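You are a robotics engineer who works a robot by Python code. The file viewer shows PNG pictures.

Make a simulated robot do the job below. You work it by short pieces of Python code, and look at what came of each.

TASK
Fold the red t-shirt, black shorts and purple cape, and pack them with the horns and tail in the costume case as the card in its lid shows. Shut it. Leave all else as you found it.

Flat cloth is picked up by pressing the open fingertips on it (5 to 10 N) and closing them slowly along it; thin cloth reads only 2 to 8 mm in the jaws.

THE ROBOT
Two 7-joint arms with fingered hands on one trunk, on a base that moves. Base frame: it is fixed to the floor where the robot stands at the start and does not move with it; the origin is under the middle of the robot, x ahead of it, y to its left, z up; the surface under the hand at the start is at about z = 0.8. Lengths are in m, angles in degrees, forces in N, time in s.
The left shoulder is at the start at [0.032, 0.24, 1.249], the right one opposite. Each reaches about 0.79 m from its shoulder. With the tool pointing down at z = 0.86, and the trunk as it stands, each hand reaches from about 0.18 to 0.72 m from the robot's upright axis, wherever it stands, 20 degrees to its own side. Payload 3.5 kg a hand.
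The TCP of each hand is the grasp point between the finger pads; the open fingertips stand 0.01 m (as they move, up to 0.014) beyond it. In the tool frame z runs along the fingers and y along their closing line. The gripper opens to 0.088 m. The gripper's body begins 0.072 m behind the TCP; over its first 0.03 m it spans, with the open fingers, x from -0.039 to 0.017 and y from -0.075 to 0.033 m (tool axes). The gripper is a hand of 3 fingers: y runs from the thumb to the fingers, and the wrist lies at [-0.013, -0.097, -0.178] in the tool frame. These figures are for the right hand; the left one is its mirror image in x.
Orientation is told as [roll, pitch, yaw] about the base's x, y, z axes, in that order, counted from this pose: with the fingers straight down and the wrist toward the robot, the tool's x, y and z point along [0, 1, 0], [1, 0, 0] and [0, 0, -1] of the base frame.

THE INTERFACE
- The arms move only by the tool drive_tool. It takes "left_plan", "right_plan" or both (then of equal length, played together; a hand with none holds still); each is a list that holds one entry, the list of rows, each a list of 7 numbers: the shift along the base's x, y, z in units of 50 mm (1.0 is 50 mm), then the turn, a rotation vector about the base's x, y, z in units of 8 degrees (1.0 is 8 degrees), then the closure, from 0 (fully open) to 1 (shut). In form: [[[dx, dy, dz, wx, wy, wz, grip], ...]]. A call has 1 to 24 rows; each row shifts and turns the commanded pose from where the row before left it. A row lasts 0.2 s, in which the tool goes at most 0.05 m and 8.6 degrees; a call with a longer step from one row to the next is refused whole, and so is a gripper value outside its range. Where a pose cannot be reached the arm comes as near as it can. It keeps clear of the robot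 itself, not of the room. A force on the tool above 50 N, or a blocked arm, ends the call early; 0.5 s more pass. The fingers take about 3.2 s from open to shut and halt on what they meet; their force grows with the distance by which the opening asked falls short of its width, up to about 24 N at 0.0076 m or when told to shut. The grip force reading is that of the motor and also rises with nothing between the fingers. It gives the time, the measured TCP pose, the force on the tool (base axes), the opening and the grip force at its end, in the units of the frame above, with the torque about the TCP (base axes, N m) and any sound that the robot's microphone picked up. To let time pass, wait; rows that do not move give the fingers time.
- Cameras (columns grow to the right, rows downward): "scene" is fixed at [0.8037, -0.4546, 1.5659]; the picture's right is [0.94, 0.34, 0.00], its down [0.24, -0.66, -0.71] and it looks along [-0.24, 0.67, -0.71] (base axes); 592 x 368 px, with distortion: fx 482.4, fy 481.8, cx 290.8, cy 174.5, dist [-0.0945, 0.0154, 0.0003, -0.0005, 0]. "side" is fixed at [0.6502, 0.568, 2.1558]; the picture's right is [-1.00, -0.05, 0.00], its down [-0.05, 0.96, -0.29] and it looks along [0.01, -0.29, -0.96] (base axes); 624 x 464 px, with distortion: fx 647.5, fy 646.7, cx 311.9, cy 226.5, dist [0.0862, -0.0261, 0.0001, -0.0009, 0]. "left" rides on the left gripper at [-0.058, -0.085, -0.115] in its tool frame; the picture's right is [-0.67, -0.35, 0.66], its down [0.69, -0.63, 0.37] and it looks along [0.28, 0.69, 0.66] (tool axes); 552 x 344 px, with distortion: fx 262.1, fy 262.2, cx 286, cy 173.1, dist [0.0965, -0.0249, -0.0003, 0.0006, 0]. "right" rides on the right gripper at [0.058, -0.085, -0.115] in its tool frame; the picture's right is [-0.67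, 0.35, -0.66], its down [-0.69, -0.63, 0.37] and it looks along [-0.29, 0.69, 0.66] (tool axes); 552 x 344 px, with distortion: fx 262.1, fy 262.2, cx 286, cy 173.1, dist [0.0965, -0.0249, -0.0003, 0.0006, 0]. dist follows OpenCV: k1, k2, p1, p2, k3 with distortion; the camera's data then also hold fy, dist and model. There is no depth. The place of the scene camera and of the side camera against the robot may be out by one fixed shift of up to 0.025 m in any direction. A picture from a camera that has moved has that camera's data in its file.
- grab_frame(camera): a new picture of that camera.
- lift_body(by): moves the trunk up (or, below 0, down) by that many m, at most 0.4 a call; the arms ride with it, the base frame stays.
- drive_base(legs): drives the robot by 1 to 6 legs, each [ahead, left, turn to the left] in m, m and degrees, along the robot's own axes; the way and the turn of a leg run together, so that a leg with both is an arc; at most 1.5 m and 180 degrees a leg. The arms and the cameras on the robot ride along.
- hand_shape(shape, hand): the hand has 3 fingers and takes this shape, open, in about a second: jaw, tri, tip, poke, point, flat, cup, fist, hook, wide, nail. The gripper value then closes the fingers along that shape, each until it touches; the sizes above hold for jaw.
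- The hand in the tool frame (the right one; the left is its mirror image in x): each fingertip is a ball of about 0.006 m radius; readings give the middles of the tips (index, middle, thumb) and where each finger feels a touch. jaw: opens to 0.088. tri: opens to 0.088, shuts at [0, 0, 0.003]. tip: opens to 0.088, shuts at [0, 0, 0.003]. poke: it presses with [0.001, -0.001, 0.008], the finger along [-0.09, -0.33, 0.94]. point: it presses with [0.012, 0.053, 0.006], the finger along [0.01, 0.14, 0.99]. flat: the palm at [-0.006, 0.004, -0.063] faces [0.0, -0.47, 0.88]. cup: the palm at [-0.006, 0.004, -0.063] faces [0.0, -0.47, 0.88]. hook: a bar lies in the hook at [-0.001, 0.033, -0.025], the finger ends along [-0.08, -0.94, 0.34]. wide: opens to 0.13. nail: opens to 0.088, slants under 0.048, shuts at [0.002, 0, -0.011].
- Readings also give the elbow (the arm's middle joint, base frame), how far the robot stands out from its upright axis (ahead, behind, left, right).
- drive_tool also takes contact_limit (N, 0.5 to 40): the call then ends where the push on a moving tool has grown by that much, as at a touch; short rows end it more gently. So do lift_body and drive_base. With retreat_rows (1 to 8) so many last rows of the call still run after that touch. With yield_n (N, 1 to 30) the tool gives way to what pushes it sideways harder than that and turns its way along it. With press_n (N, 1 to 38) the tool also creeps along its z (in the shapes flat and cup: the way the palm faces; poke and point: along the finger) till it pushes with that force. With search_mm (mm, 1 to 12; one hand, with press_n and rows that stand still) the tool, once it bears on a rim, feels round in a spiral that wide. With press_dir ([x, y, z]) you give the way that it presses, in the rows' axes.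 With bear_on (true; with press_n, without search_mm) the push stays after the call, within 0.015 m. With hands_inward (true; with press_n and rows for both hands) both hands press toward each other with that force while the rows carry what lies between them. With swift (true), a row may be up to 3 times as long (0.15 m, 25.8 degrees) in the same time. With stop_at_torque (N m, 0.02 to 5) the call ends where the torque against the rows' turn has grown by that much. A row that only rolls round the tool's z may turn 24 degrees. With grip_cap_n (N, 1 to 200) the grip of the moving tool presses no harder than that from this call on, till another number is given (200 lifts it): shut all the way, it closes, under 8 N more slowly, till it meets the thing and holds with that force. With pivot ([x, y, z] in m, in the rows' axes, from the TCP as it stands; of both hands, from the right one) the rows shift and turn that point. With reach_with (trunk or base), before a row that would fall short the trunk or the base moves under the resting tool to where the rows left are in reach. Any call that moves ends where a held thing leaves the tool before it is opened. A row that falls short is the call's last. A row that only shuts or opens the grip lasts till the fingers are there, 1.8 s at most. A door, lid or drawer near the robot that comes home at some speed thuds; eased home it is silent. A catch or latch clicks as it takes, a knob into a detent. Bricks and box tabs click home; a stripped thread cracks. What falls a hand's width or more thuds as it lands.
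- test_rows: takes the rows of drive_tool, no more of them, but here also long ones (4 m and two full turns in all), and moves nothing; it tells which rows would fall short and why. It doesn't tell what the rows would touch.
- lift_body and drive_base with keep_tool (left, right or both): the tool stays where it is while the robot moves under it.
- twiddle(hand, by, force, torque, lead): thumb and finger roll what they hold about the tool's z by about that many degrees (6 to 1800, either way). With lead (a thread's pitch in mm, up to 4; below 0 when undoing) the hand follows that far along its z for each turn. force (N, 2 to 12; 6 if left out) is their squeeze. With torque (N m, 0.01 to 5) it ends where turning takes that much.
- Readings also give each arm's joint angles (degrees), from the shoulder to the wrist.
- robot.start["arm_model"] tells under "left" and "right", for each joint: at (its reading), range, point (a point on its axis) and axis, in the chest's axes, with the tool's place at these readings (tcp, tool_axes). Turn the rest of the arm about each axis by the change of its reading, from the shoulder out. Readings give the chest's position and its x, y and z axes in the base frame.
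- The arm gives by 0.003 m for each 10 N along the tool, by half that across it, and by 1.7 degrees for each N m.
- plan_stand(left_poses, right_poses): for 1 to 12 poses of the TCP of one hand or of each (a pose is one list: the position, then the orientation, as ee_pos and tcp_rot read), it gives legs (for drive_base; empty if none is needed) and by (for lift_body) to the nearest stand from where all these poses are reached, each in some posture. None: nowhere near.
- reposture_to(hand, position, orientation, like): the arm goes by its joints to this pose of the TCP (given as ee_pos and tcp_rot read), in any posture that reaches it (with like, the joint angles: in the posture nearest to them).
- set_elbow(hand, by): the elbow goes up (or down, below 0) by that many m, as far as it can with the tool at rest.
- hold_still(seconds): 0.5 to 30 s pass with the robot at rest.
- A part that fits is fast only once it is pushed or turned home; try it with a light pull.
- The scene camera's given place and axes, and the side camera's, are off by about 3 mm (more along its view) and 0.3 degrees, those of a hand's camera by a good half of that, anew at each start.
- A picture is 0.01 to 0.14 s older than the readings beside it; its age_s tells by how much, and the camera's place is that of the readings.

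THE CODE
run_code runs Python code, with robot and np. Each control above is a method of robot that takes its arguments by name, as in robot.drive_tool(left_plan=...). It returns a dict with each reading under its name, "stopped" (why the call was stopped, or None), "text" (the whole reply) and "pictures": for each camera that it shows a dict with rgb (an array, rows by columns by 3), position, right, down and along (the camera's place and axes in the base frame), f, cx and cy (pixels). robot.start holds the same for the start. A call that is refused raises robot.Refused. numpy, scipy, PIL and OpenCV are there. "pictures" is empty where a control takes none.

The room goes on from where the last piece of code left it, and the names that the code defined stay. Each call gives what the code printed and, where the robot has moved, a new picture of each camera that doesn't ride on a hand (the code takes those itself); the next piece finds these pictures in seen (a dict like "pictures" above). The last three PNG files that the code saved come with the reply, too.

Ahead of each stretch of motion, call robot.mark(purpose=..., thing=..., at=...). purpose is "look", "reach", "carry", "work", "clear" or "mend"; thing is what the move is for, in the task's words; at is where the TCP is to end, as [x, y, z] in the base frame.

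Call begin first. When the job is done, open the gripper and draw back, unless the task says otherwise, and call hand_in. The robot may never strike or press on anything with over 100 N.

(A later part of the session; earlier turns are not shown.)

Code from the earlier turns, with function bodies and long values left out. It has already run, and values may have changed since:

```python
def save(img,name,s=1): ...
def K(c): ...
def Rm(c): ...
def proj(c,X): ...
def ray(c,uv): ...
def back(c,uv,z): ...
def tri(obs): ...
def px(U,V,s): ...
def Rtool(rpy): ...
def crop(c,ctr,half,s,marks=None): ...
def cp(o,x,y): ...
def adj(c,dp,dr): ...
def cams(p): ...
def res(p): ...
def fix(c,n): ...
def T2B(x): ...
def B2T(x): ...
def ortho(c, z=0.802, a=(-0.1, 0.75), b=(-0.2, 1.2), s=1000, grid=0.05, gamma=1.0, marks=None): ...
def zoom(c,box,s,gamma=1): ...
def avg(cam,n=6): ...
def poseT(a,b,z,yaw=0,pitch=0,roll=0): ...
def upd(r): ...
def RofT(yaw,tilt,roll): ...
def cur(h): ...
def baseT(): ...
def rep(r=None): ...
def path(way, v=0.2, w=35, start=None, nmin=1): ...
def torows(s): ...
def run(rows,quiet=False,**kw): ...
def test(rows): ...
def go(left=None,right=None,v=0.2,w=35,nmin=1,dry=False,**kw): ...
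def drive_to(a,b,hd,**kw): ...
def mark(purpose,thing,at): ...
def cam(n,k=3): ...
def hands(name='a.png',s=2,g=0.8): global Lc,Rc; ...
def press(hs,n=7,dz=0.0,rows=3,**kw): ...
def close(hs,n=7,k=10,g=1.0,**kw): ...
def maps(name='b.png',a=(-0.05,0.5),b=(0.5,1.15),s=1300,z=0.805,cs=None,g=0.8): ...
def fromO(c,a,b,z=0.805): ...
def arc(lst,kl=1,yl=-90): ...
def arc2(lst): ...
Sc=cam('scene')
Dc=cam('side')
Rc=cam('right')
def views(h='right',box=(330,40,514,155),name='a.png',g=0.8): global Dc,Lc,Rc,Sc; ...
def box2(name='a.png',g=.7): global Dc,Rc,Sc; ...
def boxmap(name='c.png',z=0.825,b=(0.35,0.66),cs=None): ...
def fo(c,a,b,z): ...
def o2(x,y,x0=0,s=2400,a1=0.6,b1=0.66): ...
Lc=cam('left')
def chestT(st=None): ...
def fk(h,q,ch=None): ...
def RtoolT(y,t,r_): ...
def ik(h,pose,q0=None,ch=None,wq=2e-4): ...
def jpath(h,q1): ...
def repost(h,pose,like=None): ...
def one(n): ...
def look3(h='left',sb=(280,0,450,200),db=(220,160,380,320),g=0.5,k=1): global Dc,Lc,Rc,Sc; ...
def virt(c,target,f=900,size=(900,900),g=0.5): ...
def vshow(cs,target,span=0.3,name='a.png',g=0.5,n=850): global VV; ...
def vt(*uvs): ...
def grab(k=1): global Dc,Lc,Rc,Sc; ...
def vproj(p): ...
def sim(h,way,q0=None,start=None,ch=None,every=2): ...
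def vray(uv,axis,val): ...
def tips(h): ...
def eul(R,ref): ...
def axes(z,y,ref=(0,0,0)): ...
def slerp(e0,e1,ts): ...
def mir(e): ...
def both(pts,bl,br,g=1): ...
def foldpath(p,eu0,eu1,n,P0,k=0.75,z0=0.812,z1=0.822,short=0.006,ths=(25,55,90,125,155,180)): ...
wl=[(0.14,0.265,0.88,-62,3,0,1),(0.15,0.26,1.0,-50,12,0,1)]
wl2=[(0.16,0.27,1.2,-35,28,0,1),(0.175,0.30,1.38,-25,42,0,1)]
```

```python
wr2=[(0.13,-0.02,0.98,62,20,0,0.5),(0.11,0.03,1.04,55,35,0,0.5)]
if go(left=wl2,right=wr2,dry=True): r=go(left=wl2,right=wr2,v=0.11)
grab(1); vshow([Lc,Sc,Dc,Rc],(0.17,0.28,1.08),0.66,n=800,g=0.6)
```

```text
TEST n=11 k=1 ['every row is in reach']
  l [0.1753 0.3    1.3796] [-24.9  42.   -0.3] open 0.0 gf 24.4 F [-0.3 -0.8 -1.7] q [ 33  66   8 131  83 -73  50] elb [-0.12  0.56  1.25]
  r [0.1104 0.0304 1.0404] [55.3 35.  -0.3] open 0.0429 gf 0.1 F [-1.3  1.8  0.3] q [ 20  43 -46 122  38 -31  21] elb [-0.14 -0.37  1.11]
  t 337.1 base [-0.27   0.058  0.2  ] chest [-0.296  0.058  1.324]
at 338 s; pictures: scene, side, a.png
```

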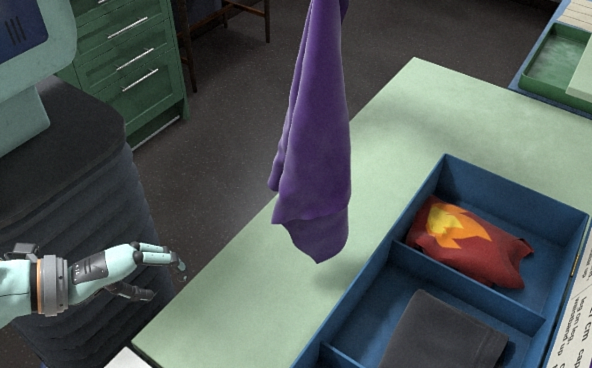

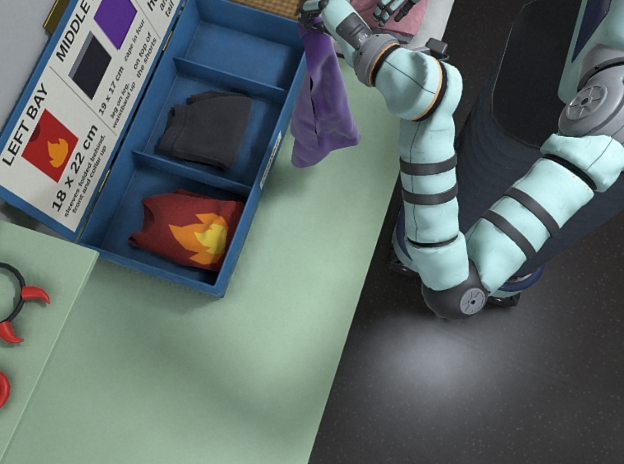

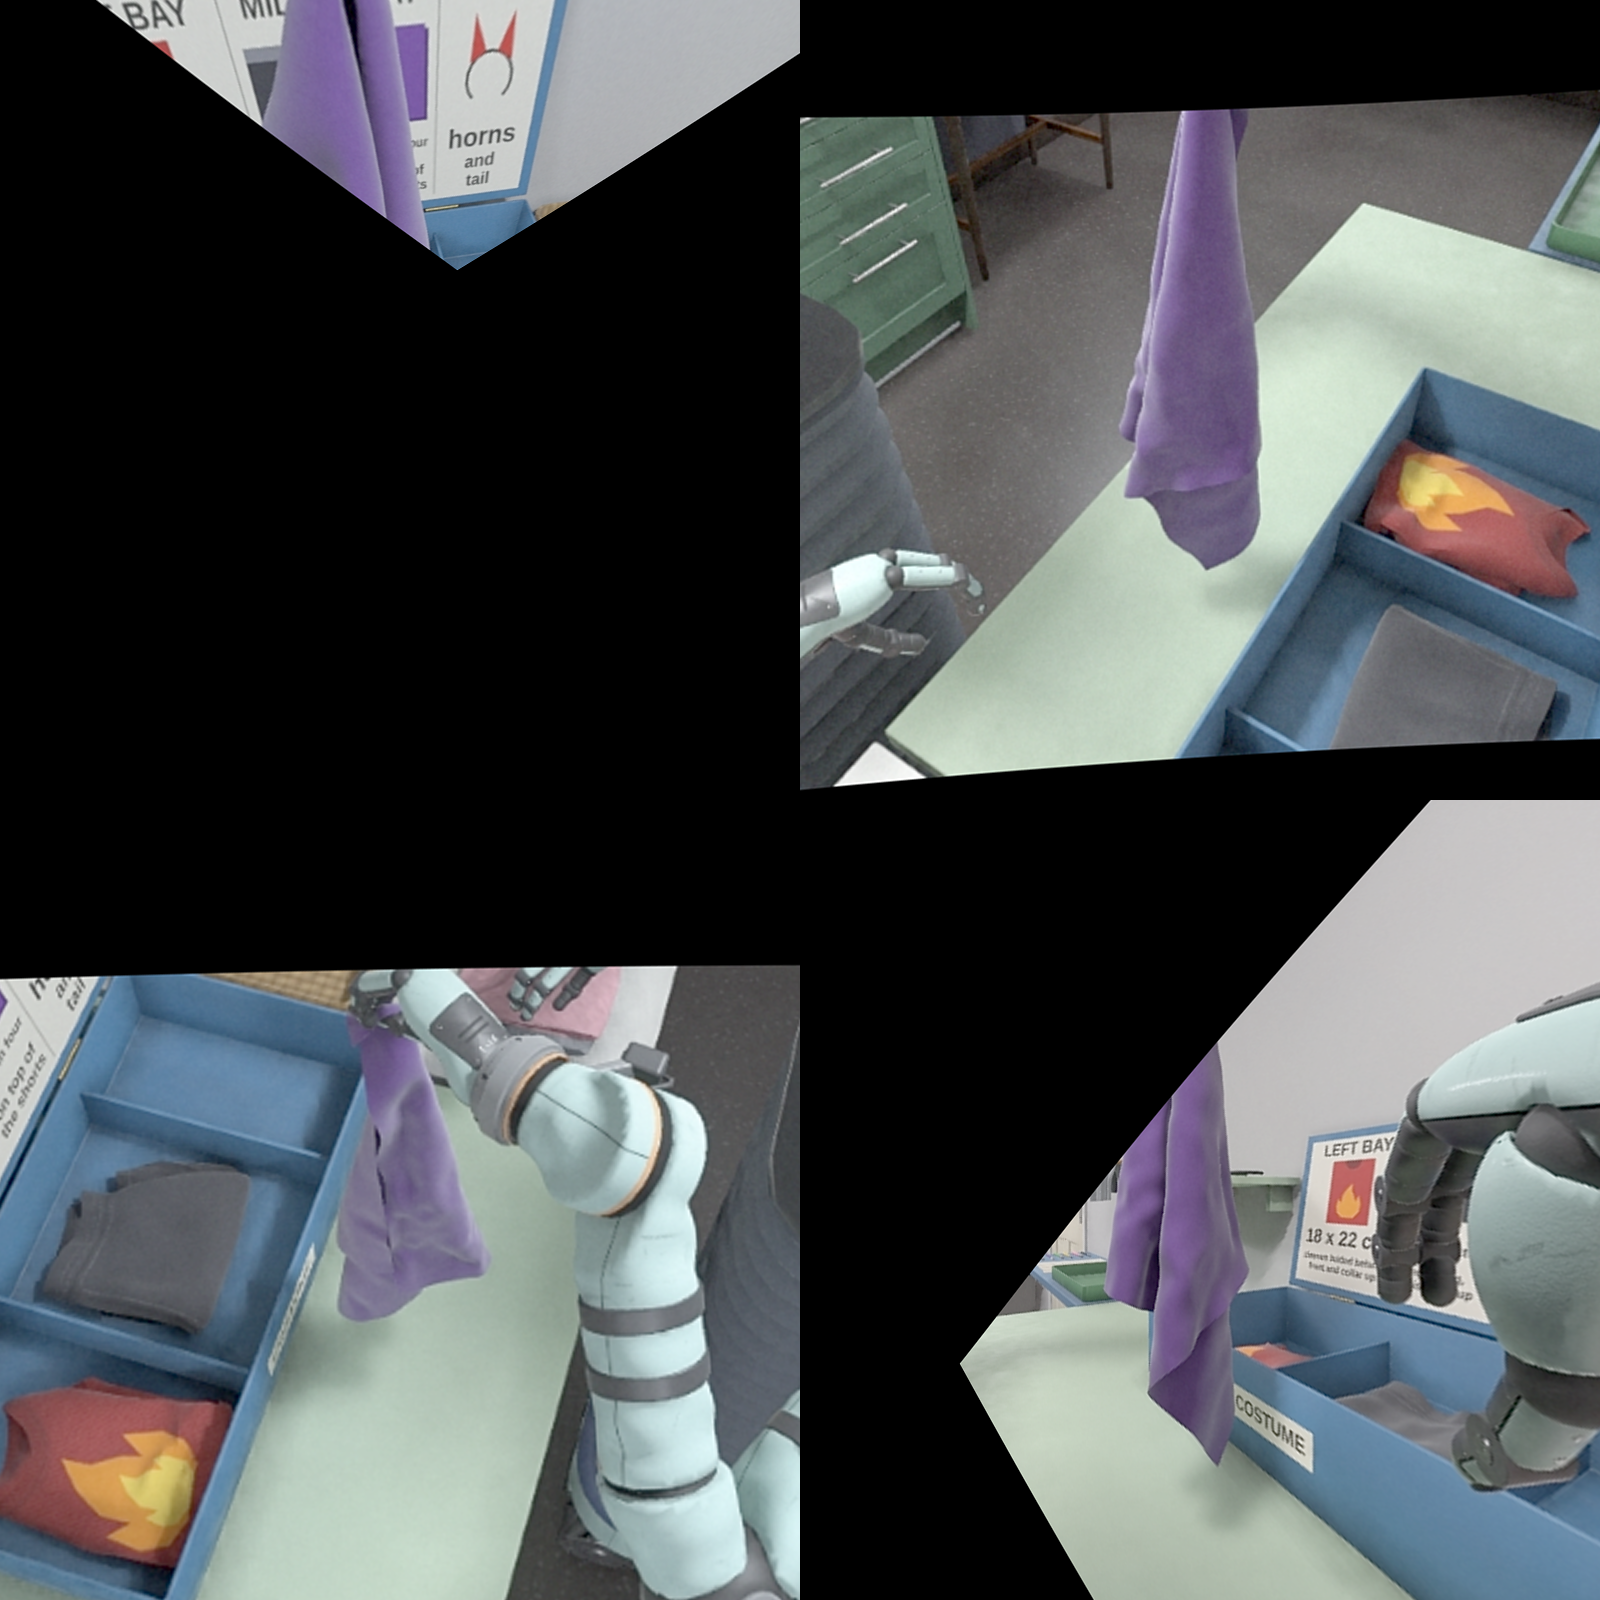

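```python
grab(1); vshow([Sc,Dc,Rc],(0.17,0.30,1.0),0.36,n=900,g=0.55); hands('b.png',2,0.55)
```

```text
at 338 s; pictures: a.png, b.png
```

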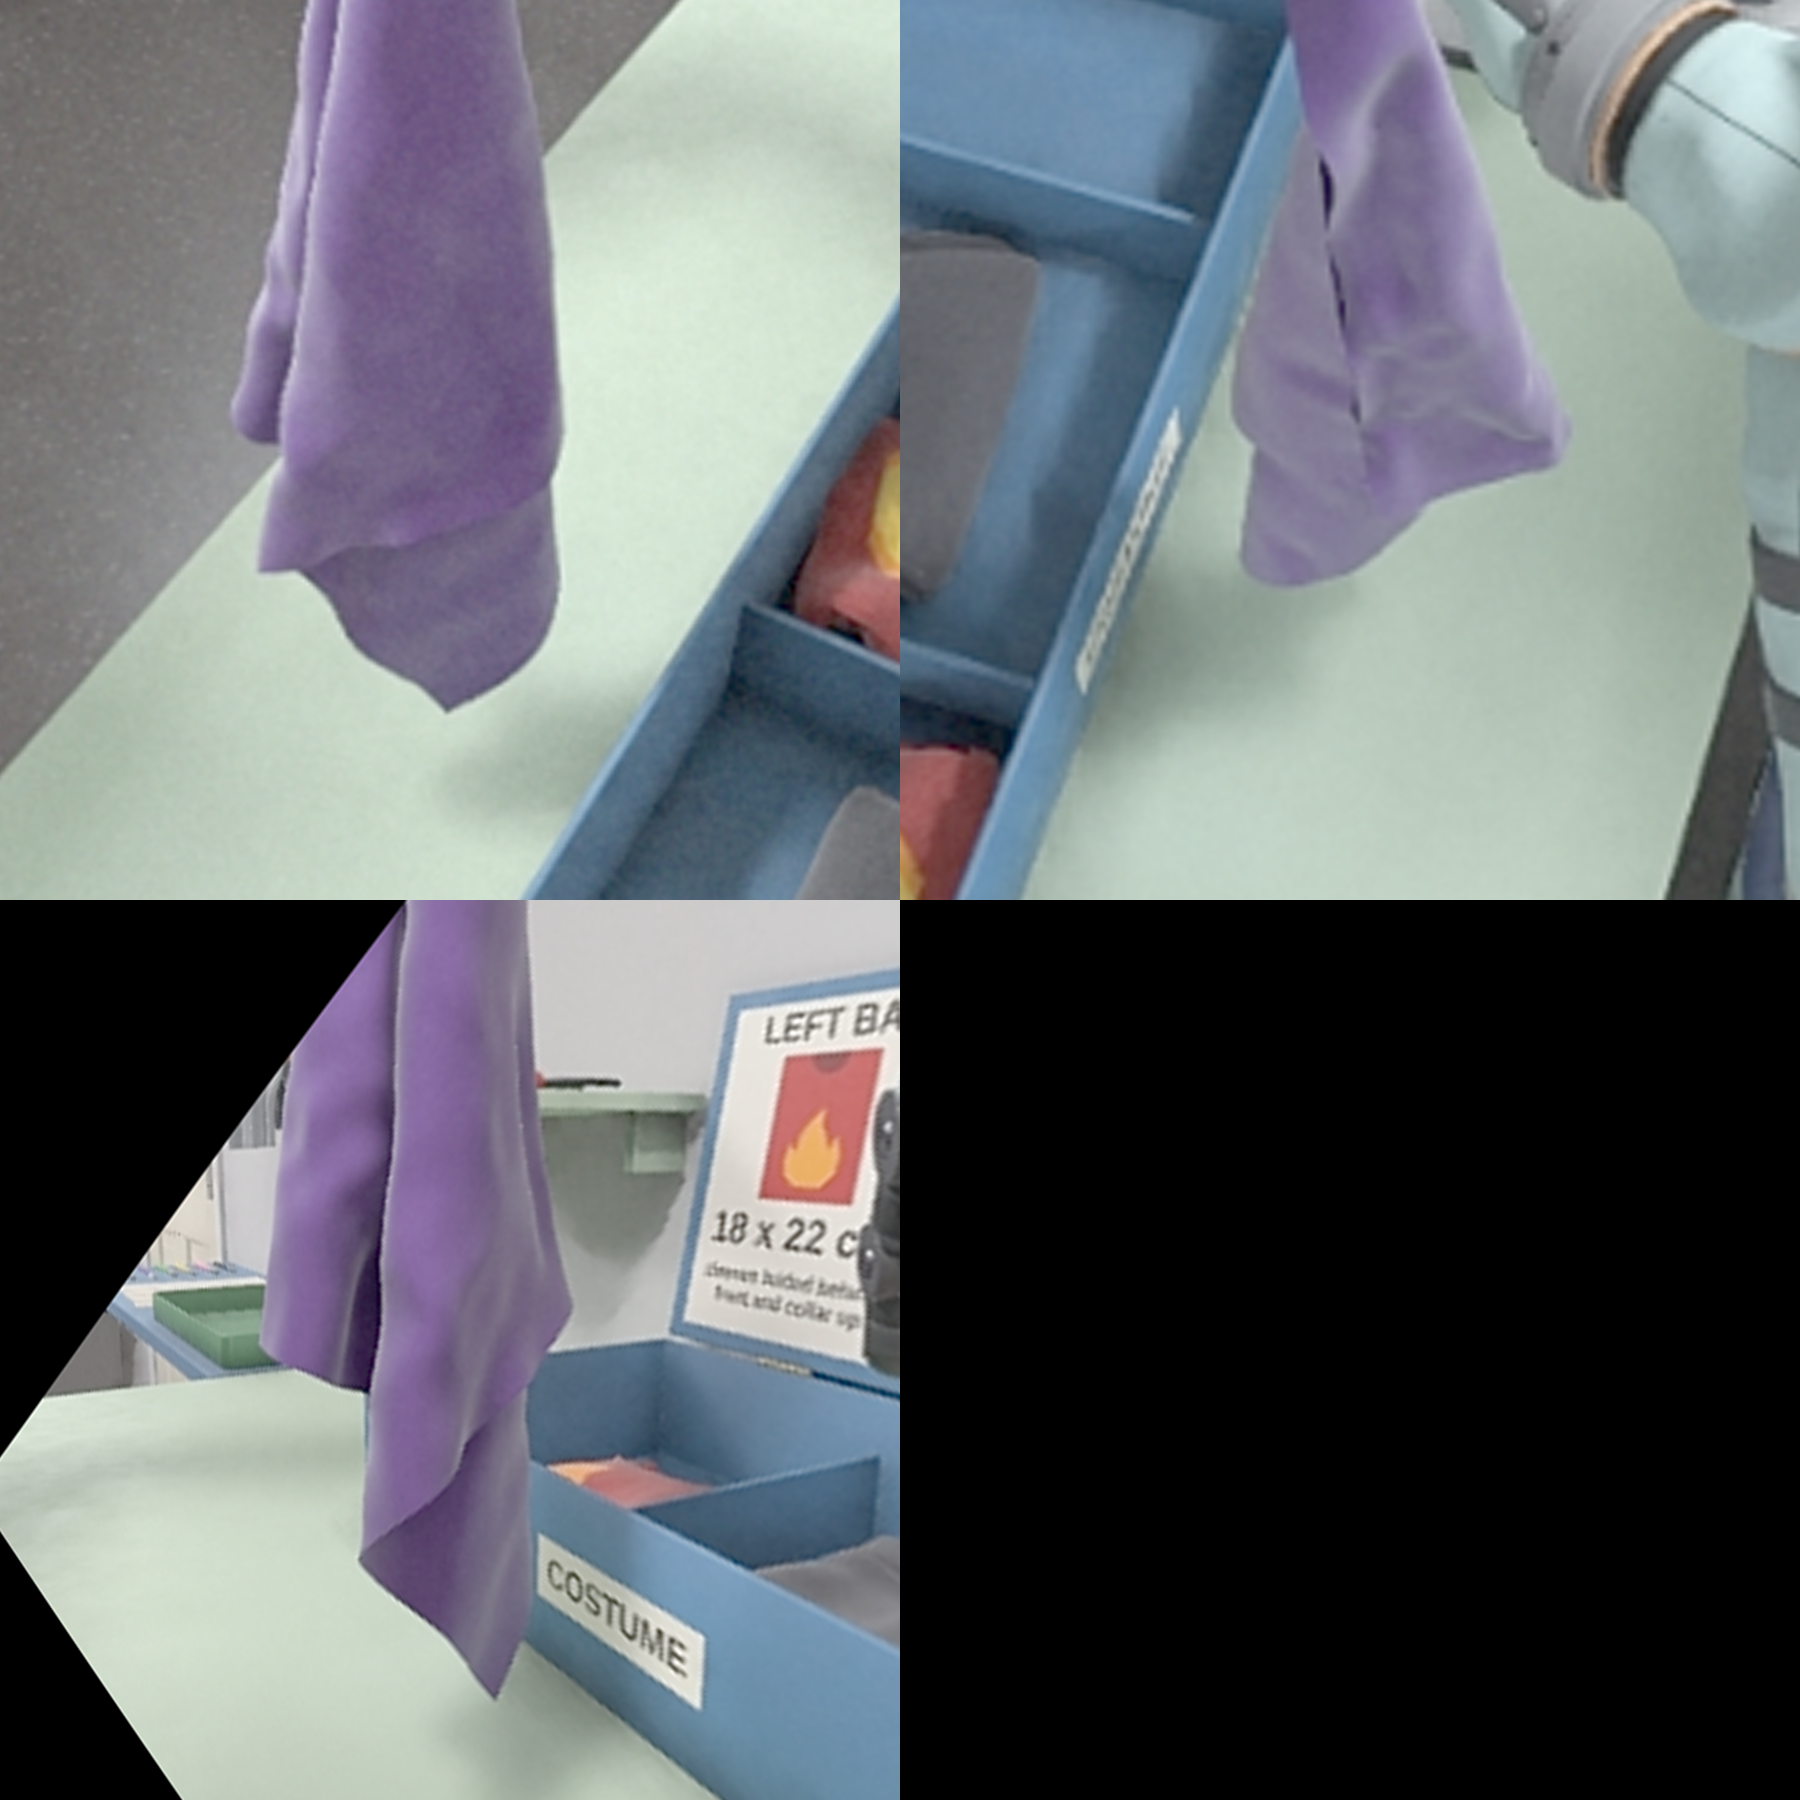

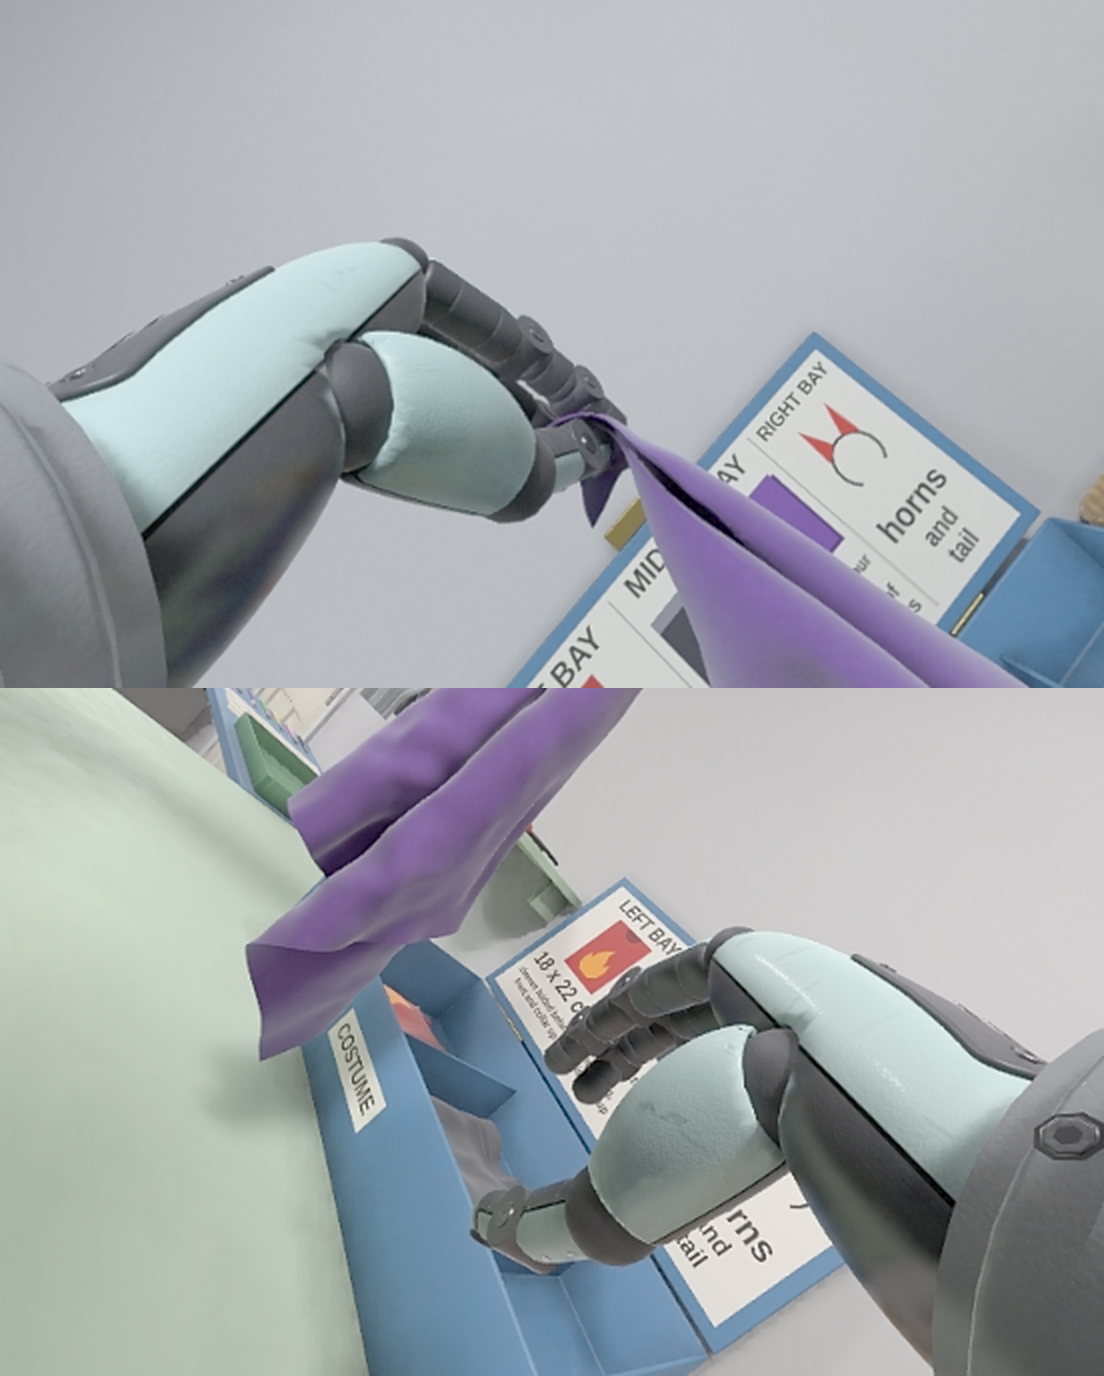

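```python
G=cur('left')[:3]
for nm,uv in [('C3',[(447,713),(495,1698)]),('fold',[(260,572),(360,1560)]),('r',[(555,480),(572,1312)]),('r2',[(555,480),(572,1312),(1234,420)]),('lobe',[(235,420),(262,1345),(1568,440)]),('lobe2',[(275,443),(365,1388)])]:
    p=vt(*uv);print('  ',nm,np.linalg.norm(p-G).round(3))
for z in (0.95,1.0,1.05): print(z,np.round(vray((1368,488),2,z),3),np.round(vray((1285,585),2,z-0.06),3))
grab(4); vshow([Sc,Rc,Dc],(0.2,0.28,1.05),0.2,n=850,g=0.55)
```

```text
[0.1809 0.2788 0.8534] [[np.float64(-0.1), np.float64(-2.2)], [np.float64(1.7), np.float64(1.7)]]
   C3 0.527
[0.1086 0.2474 0.9425] [[np.float64(-0.7), np.float64(-3.6)], [np.float64(3.3), np.float64(3.0)]]
   fold 0.445
[0.2214 0.2931 1.014 ] [[np.float64(1.4), np.float64(6.7)], [np.float64(-4.7), np.float64(-4.3)]]
   r 0.369
[0.2203 0.3001 1.0092] [[np.float64(7.1), np.float64(2.1)], [np.float64(-16.7), np.float64(4.6)], [np.float64(-4.1), np.float64(-14.4)]]
   r2 0.373
[0.0871 0.2708 1.0098] [[np.float64(0.6), np.float64(-17.4)], [np.float64(10.8), np.float64(17.5)], [np.float64(3.0), np.float64(-5.9)]]
   lobe 0.381
[0.1133 0.2617 1.0028] [[np.float64(3.0), np.float64(10.0)], [np.float64(-9.0), np.float64(-8.3)]]
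   lobe2 0.384
0.95 [0.165 0.293 0.95 ] [0.192 0.322 0.89 ]
1.0 [0.158 0.314 1.   ] [0.185 0.341 0.94 ]
1.05 [0.152 0.335 1.05 ] [0.178 0.359 0.99 ]
at 338 s; pictures: a.png
```

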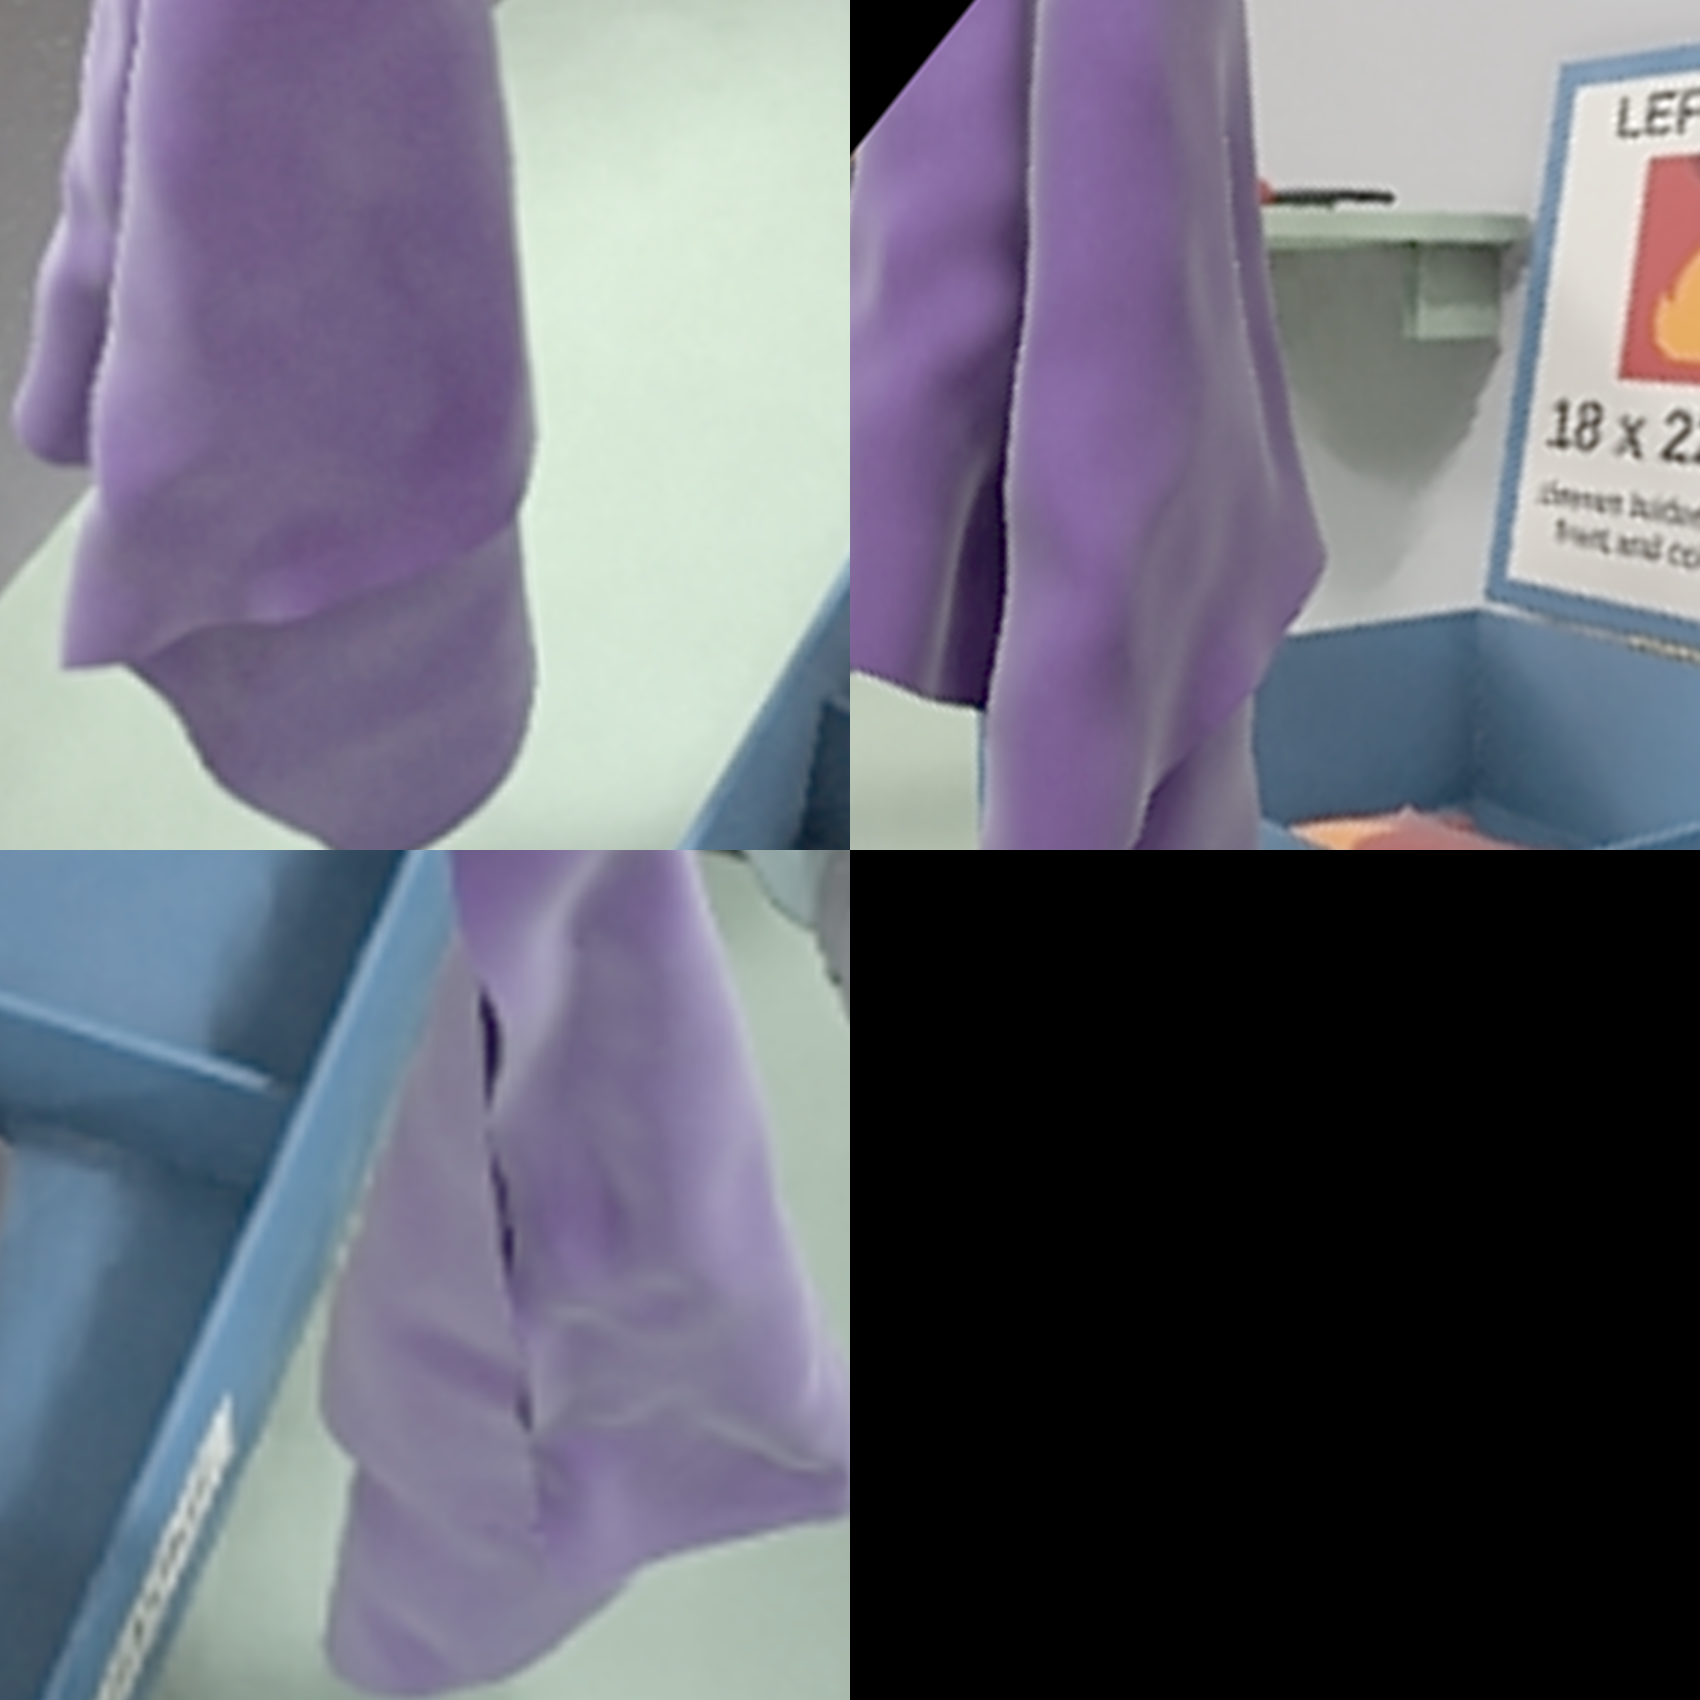

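```python
e0=cur('left')[3:6];E=slerp(e0,(-75,-5,55),[.5,1])
wl=[(0.165,0.31,1.38,*E[0],1),(0.155,0.32,1.38,*E[1],1)]
sim('left',wl,every=4)
if go(left=wl,dry=True): r=go(left=wl,w=40)
grab(1); vshow([Sc,Dc,Rc,Lc],(0.15,0.30,1.08),0.55,n=850,g=0.55)
```

```text
[  0.17   0.3    1.38 -28.65  40.78   3.61] [ 33.  67.   8. 130.  85. -73.  46.] 0.0 0.0 [-0.12  0.56  1.26]
[  0.17   0.31   1.38 -53.8   27.76  30.29] [ 38.  72.   5. 128.  96. -78.  21.] 0.0 0.0 [-0.12  0.57  1.29]
[  0.16   0.32   1.38 -69.16   9.54  47.76] [ 43.  76.   2. 128. 103. -84.   0.] 0.0 0.0 [-0.12  0.57  1.31]
[  0.15   0.32   1.38 -75.    -5.    55.  ] [ 47.  77.  -2. 129. 107. -90. -10.] 0.0 0.0 [-0.11  0.57  1.33]
TEST n=12 k=1 ['every row is in reach']
  l [0.1547 0.3198 1.3795] [-74.9  -5.2  55.1] open 0.0 gf 24.2 F [0.1 3.7 0.2] q [ 48  80  -3 129 107 -88 -10] elb [-0.12  0.57  1.34]
  r [0.1104 0.0303 1.0404] [55.3 35.  -0.3] open 0.0429 gf 0.1 F [-1.4  1.9  0.6] q [ 20  43 -46 122  38 -31  21] elb [-0.14 -0.37  1.11]
  t 340.9 base [-0.27   0.058  0.2  ] chest [-0.296  0.058  1.324]
at 342 s; pictures: scene, side, a.png
```

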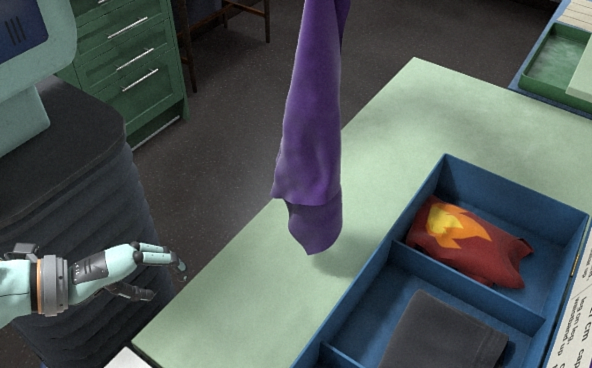

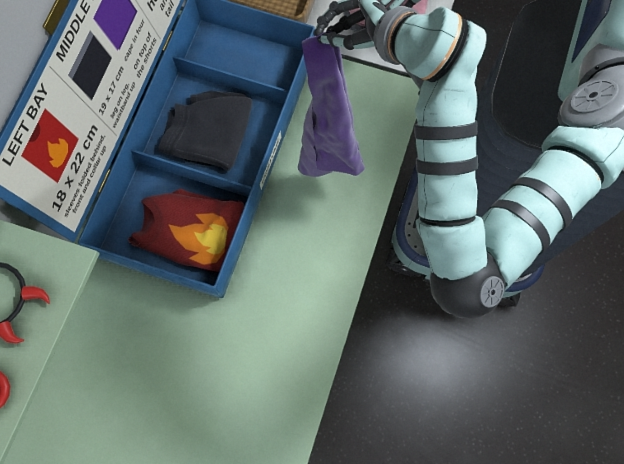

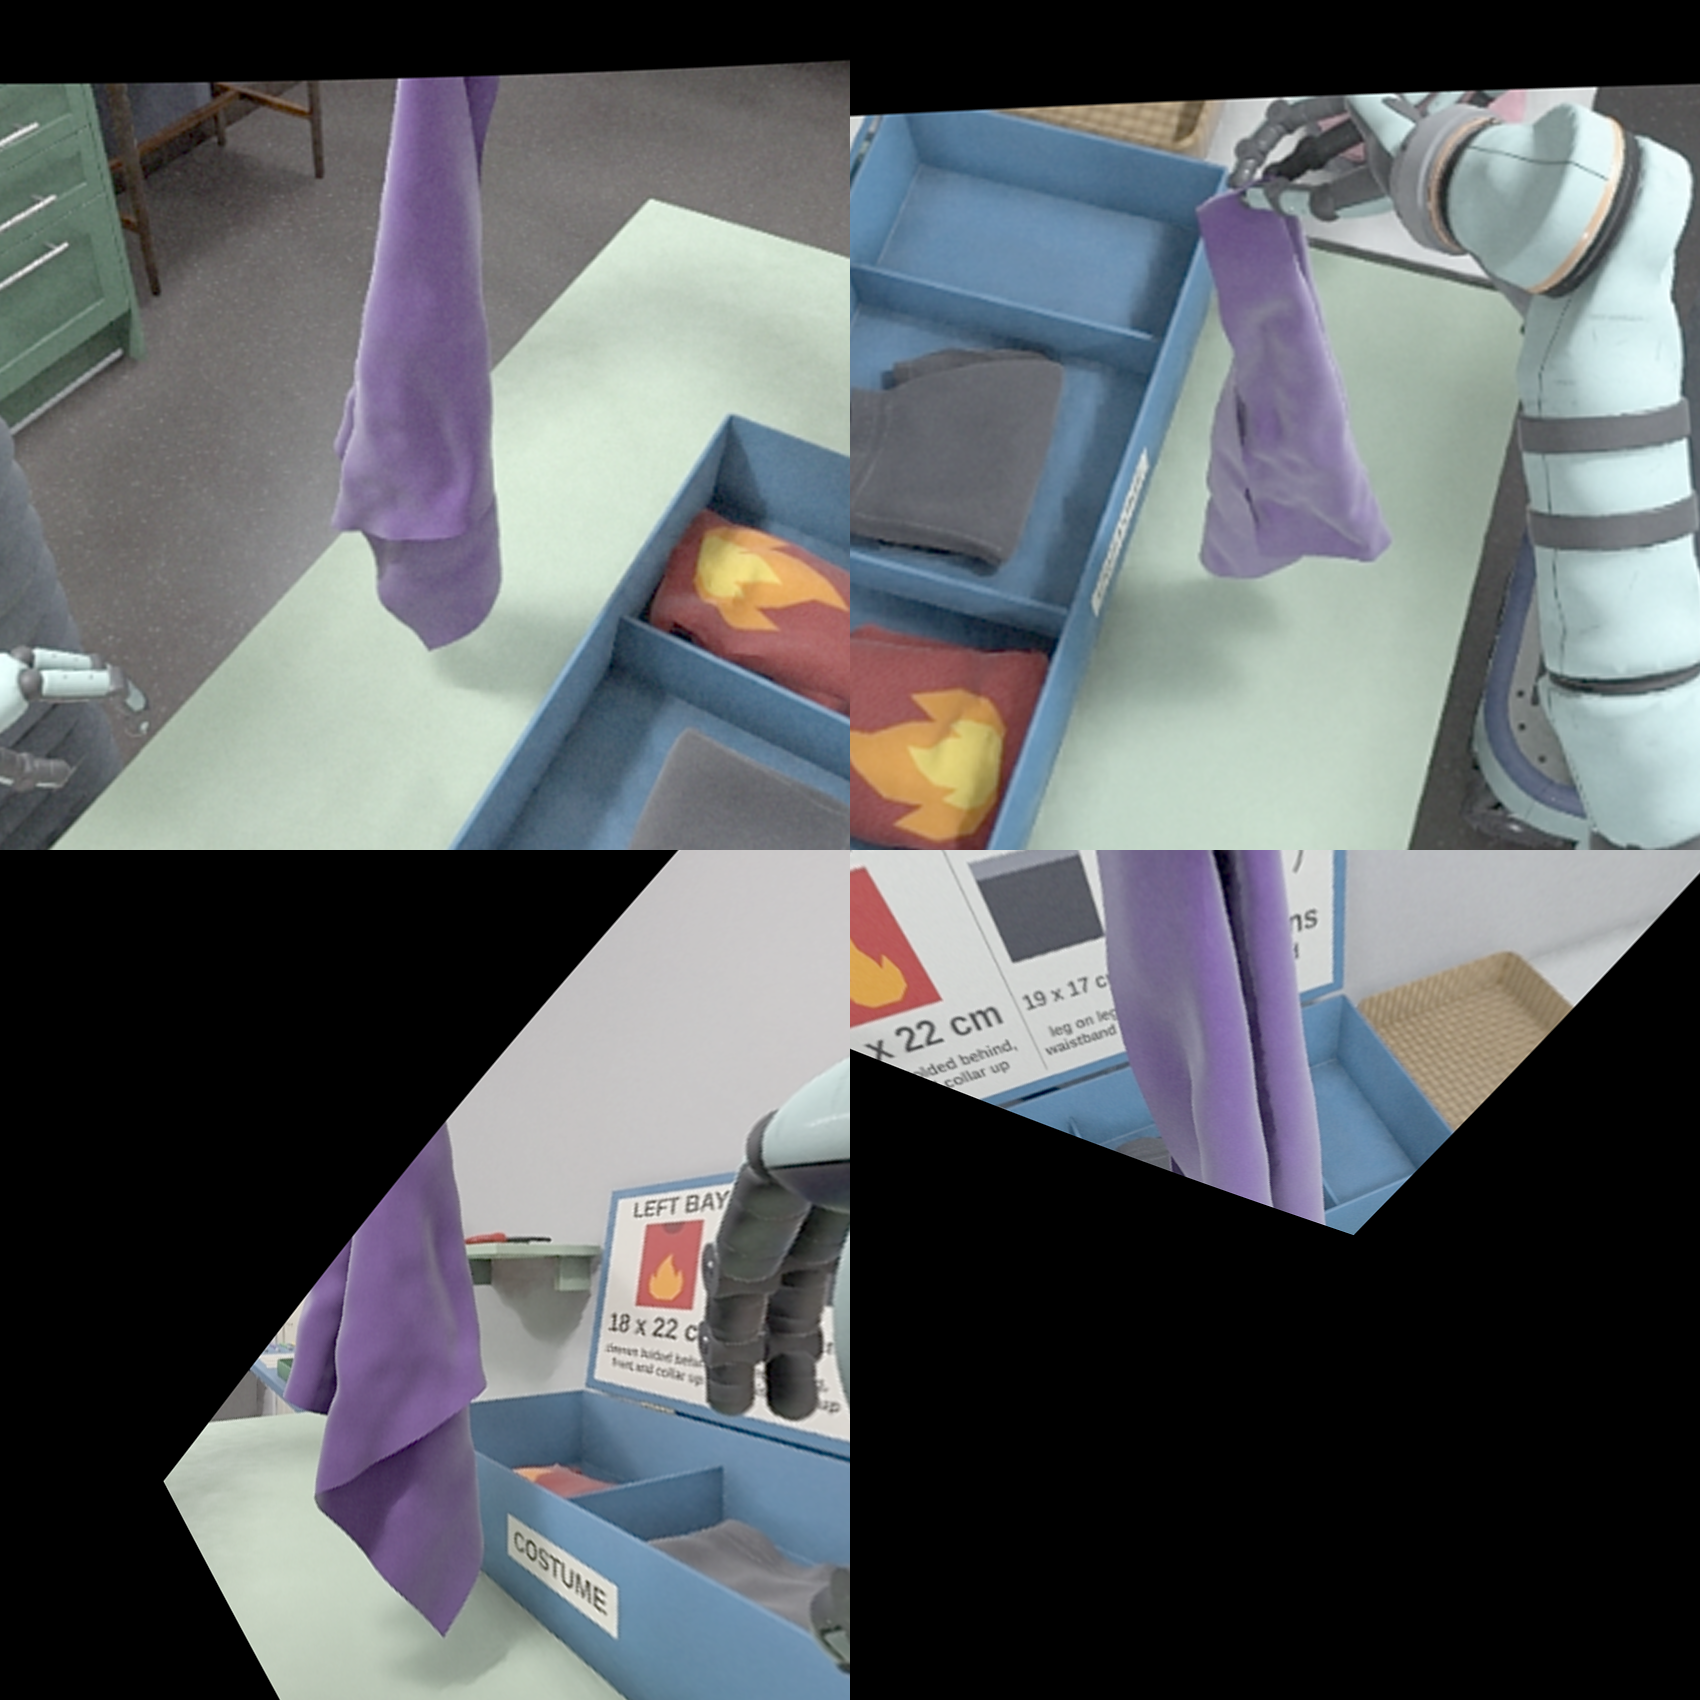

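```python
for yaw in (-150,-165):
    wl=[(0.14,0.33,1.375,yaw,-5,55,1)]
    sim('left',wl,every=5); go(left=wl,dry=True)
grab(3); vshow([Dc,Sc],(0.15,0.33,1.02),0.24,n=850,g=0.55)
```

```text
[  0.15   0.32   1.38 -78.31  -5.19  55.1 ] [ 45.  78.  -0. 128. 109. -87. -16.] 0.0 0.0 [-0.12  0.57  1.33]
[   0.15    0.32    1.38 -112.45   -5.1    55.05] [ 40.  68.   9. 111. 143. -99. -55.] 0.0 0.0 [-0.1   0.56  1.28]
[   0.14    0.33    1.38 -146.59   -5.01   55.  ] [  45.   59.    7.  100.  162. -119.  -68.] 0.0196 10.8 [-0.07  0.53  1.26]
[   0.14    0.33    1.38 -150.     -5.     55.  ] [  45.   59.    7.  100.  162. -119.  -70.] 0.0239 13.2 [-0.07  0.53  1.26]
TEST n=12 k=1 ['left hand would fall short: row 10, 11, 12 (row 10: joint 5 at its end (1 is at the shoulder); short by 0.002 m and 7.0 degrees; another posture of the arm reaches the last pose; with reach_with the robot looks for a place from which the rows are in reach)']
[  0.15   0.32   1.38 -78.37  -5.19  55.1 ] [ 45.  78.  -0. 128. 109. -87. -16.] 0.0 0.0 [-0.12  0.57  1.33]
[   0.15    0.32    1.38 -113.02   -5.12   55.06] [  41.   67.    9.  111.  143. -100.  -55.] 0.0 0.0 [-0.1   0.56  1.28]
[   0.14    0.33    1.38 -147.67   -5.04   55.02] [  46.   59.    6.  100.  162. -119.  -69.] 0.0205 11.4 [-0.07  0.53  1.26]
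[   0.14    0.33    1.38 -165.     -5.     55.  ] [  46.   59.    3.  101.  162. -119.  -79.] 0.0423 23.4 [-0.06  0.53  1.26]
TEST n=14 k=1 ['left hand would fall short: row 10, 11, 12, 13, 14 (row 10: joint 5 at its end (1 is at the shoulder); short by 0.001 m and 7.0 degrees; another posture of the arm reaches the last pose; with reach_with the robot looks for a place from which the rows are in reach)']
at 342 s; pictures: scene, side, a.png
```

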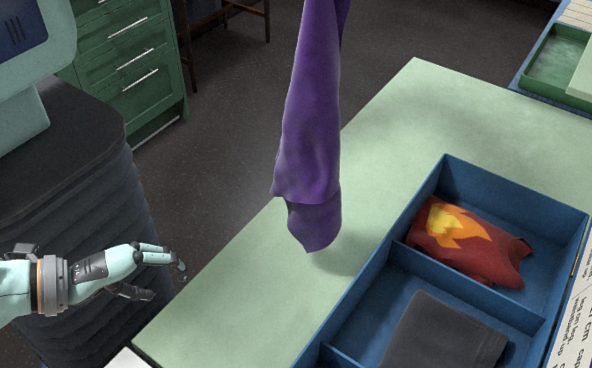

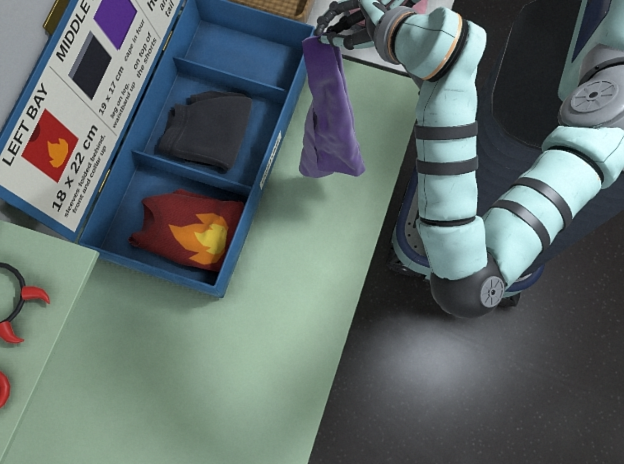

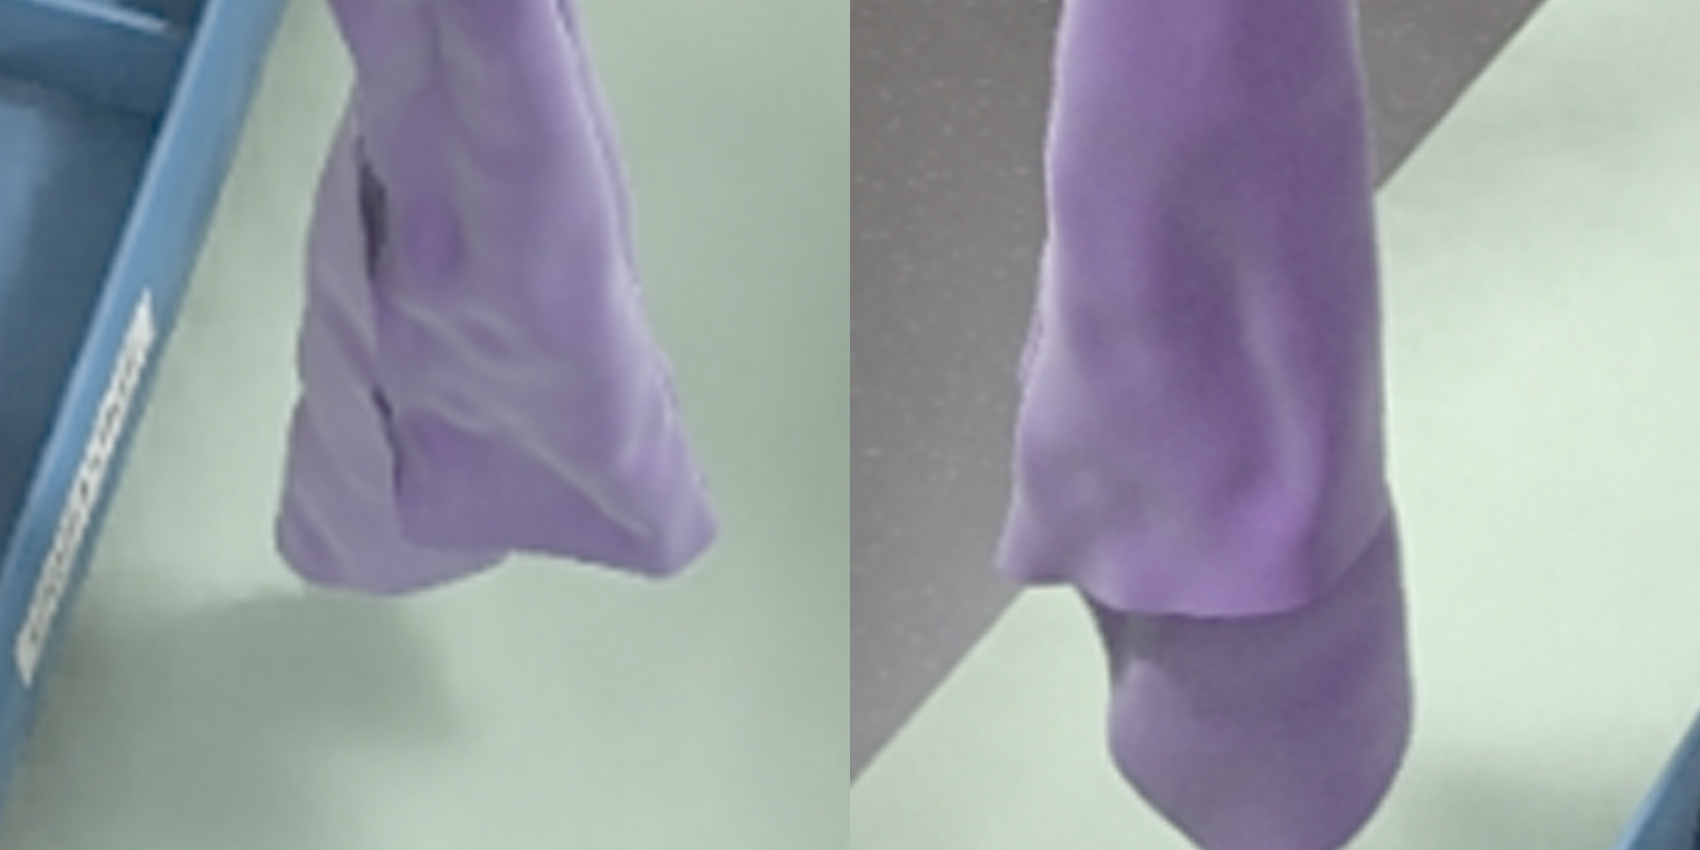

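```python
for e in [(-75,-5,55),(-120,-5,55),(-150,-5,55),(-165,-5,55),(-165,-5,80),(-150,-20,70),(-165,-25,60)]:
    print(e,ik('left',np.array([0.15,0.33,1.375,*e]),[100,65,-60,110,100,-100,-50]))
for P in [[(0.14,0.33,1.375,-150,-5,85,1)],[(0.14,0.33,1.375,-150,-25,75,1)],[(0.14,0.25,1.375,-160,-5,85,1)],[(0.2,0.3,1.375,-160,-30,70,1)]]: print(P);go(left=P,dry=True)
```

```text
(-75, -5, 55) (array([ 91., 107., -63., 132., 105., -51., -23.]), np.float64(0.0), np.float64(0.0), array([-0.21,  0.57,  1.44]))
(-120, -5, 55) (array([  41.,   71.,    5.,  105.,  152., -100.,  -66.]), np.float64(0.0), np.float64(0.0), array([-0.11,  0.56,  1.29]))
(-150, -5, 55) (array([  47.,   58.,    5.,   98.,  162., -120.,  -70.]), np.float64(0.0229), np.float64(12.9), array([-0.06,  0.53,  1.26]))
(-165, -5, 55) (array([  48.,   58.,    2.,   98.,  162., -120.,  -79.]), np.float64(0.041), np.float64(23.2), array([-0.06,  0.52,  1.26]))
(-165, -5, 80) (array([  41.,   41.,   19.,   98.,  162., -120.,  -84.]), np.float64(0.0377), np.float64(21.6), array([-0.05,  0.48,  1.19]))
(-150, -20, 70) (array([  42.,   58.,   10.,  100.,  162., -119.,  -91.]), np.float64(0.0128), np.float64(7.2), array([-0.07,  0.53,  1.25]))
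(-165, -25, 60) (array([  48.,   65.,   -1.,  100.,  162., -119., -100.]), np.float64(0.026), np.float64(14.6), array([-0.08,  0.54,  1.28]))
[(0.14, 0.33, 1.375, -150, -5, 85, 1)]
TEST n=13 k=1 ['left hand would fall short: row 12, 13 (row 12: joint 5 at its end (1 is at the shoulder); short by 0.002 m and 7.0 degrees; another posture of the arm reaches the last pose; with reach_with the robot looks for a place from which the rows are in reach)']
[(0.14, 0.33, 1.375, -150, -25, 75, 1)]
TEST n=14 k=1 ['left hand would fall short: row 13, 14 (row 13: joint 5 at its end (1 is at the shoulder); short by 0.002 m and 6.0 degrees; another posture of the arm reaches the last pose; with reach_with the robot looks for a place from which the rows are in reach)']
[(0.14, 0.25, 1.375, -160, -5, 85, 1)]
TEST n=15 k=1 ['left hand would fall short: row 14, 15 (row 14: joint 5 at its end (1 is at the shoulder); short by 0.005 m and 6.0 degrees; another posture of the arm reaches the last pose; with reach_with the robot looks for a place from which the rows are in reach)']
[(0.2, 0.3, 1.375, -160, -30, 70, 1)]
TEST n=15 k=1 ['left hand would fall short: row 14, 15 (row 14: joint 5 at its end (1 is at the shoulder); short by 0.003 m and 7.0 degrees; another posture of the arm reaches the last pose; with reach_with the robot looks for a place from which the rows are in reach)']
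at 342 s; pictures: scene, side
```

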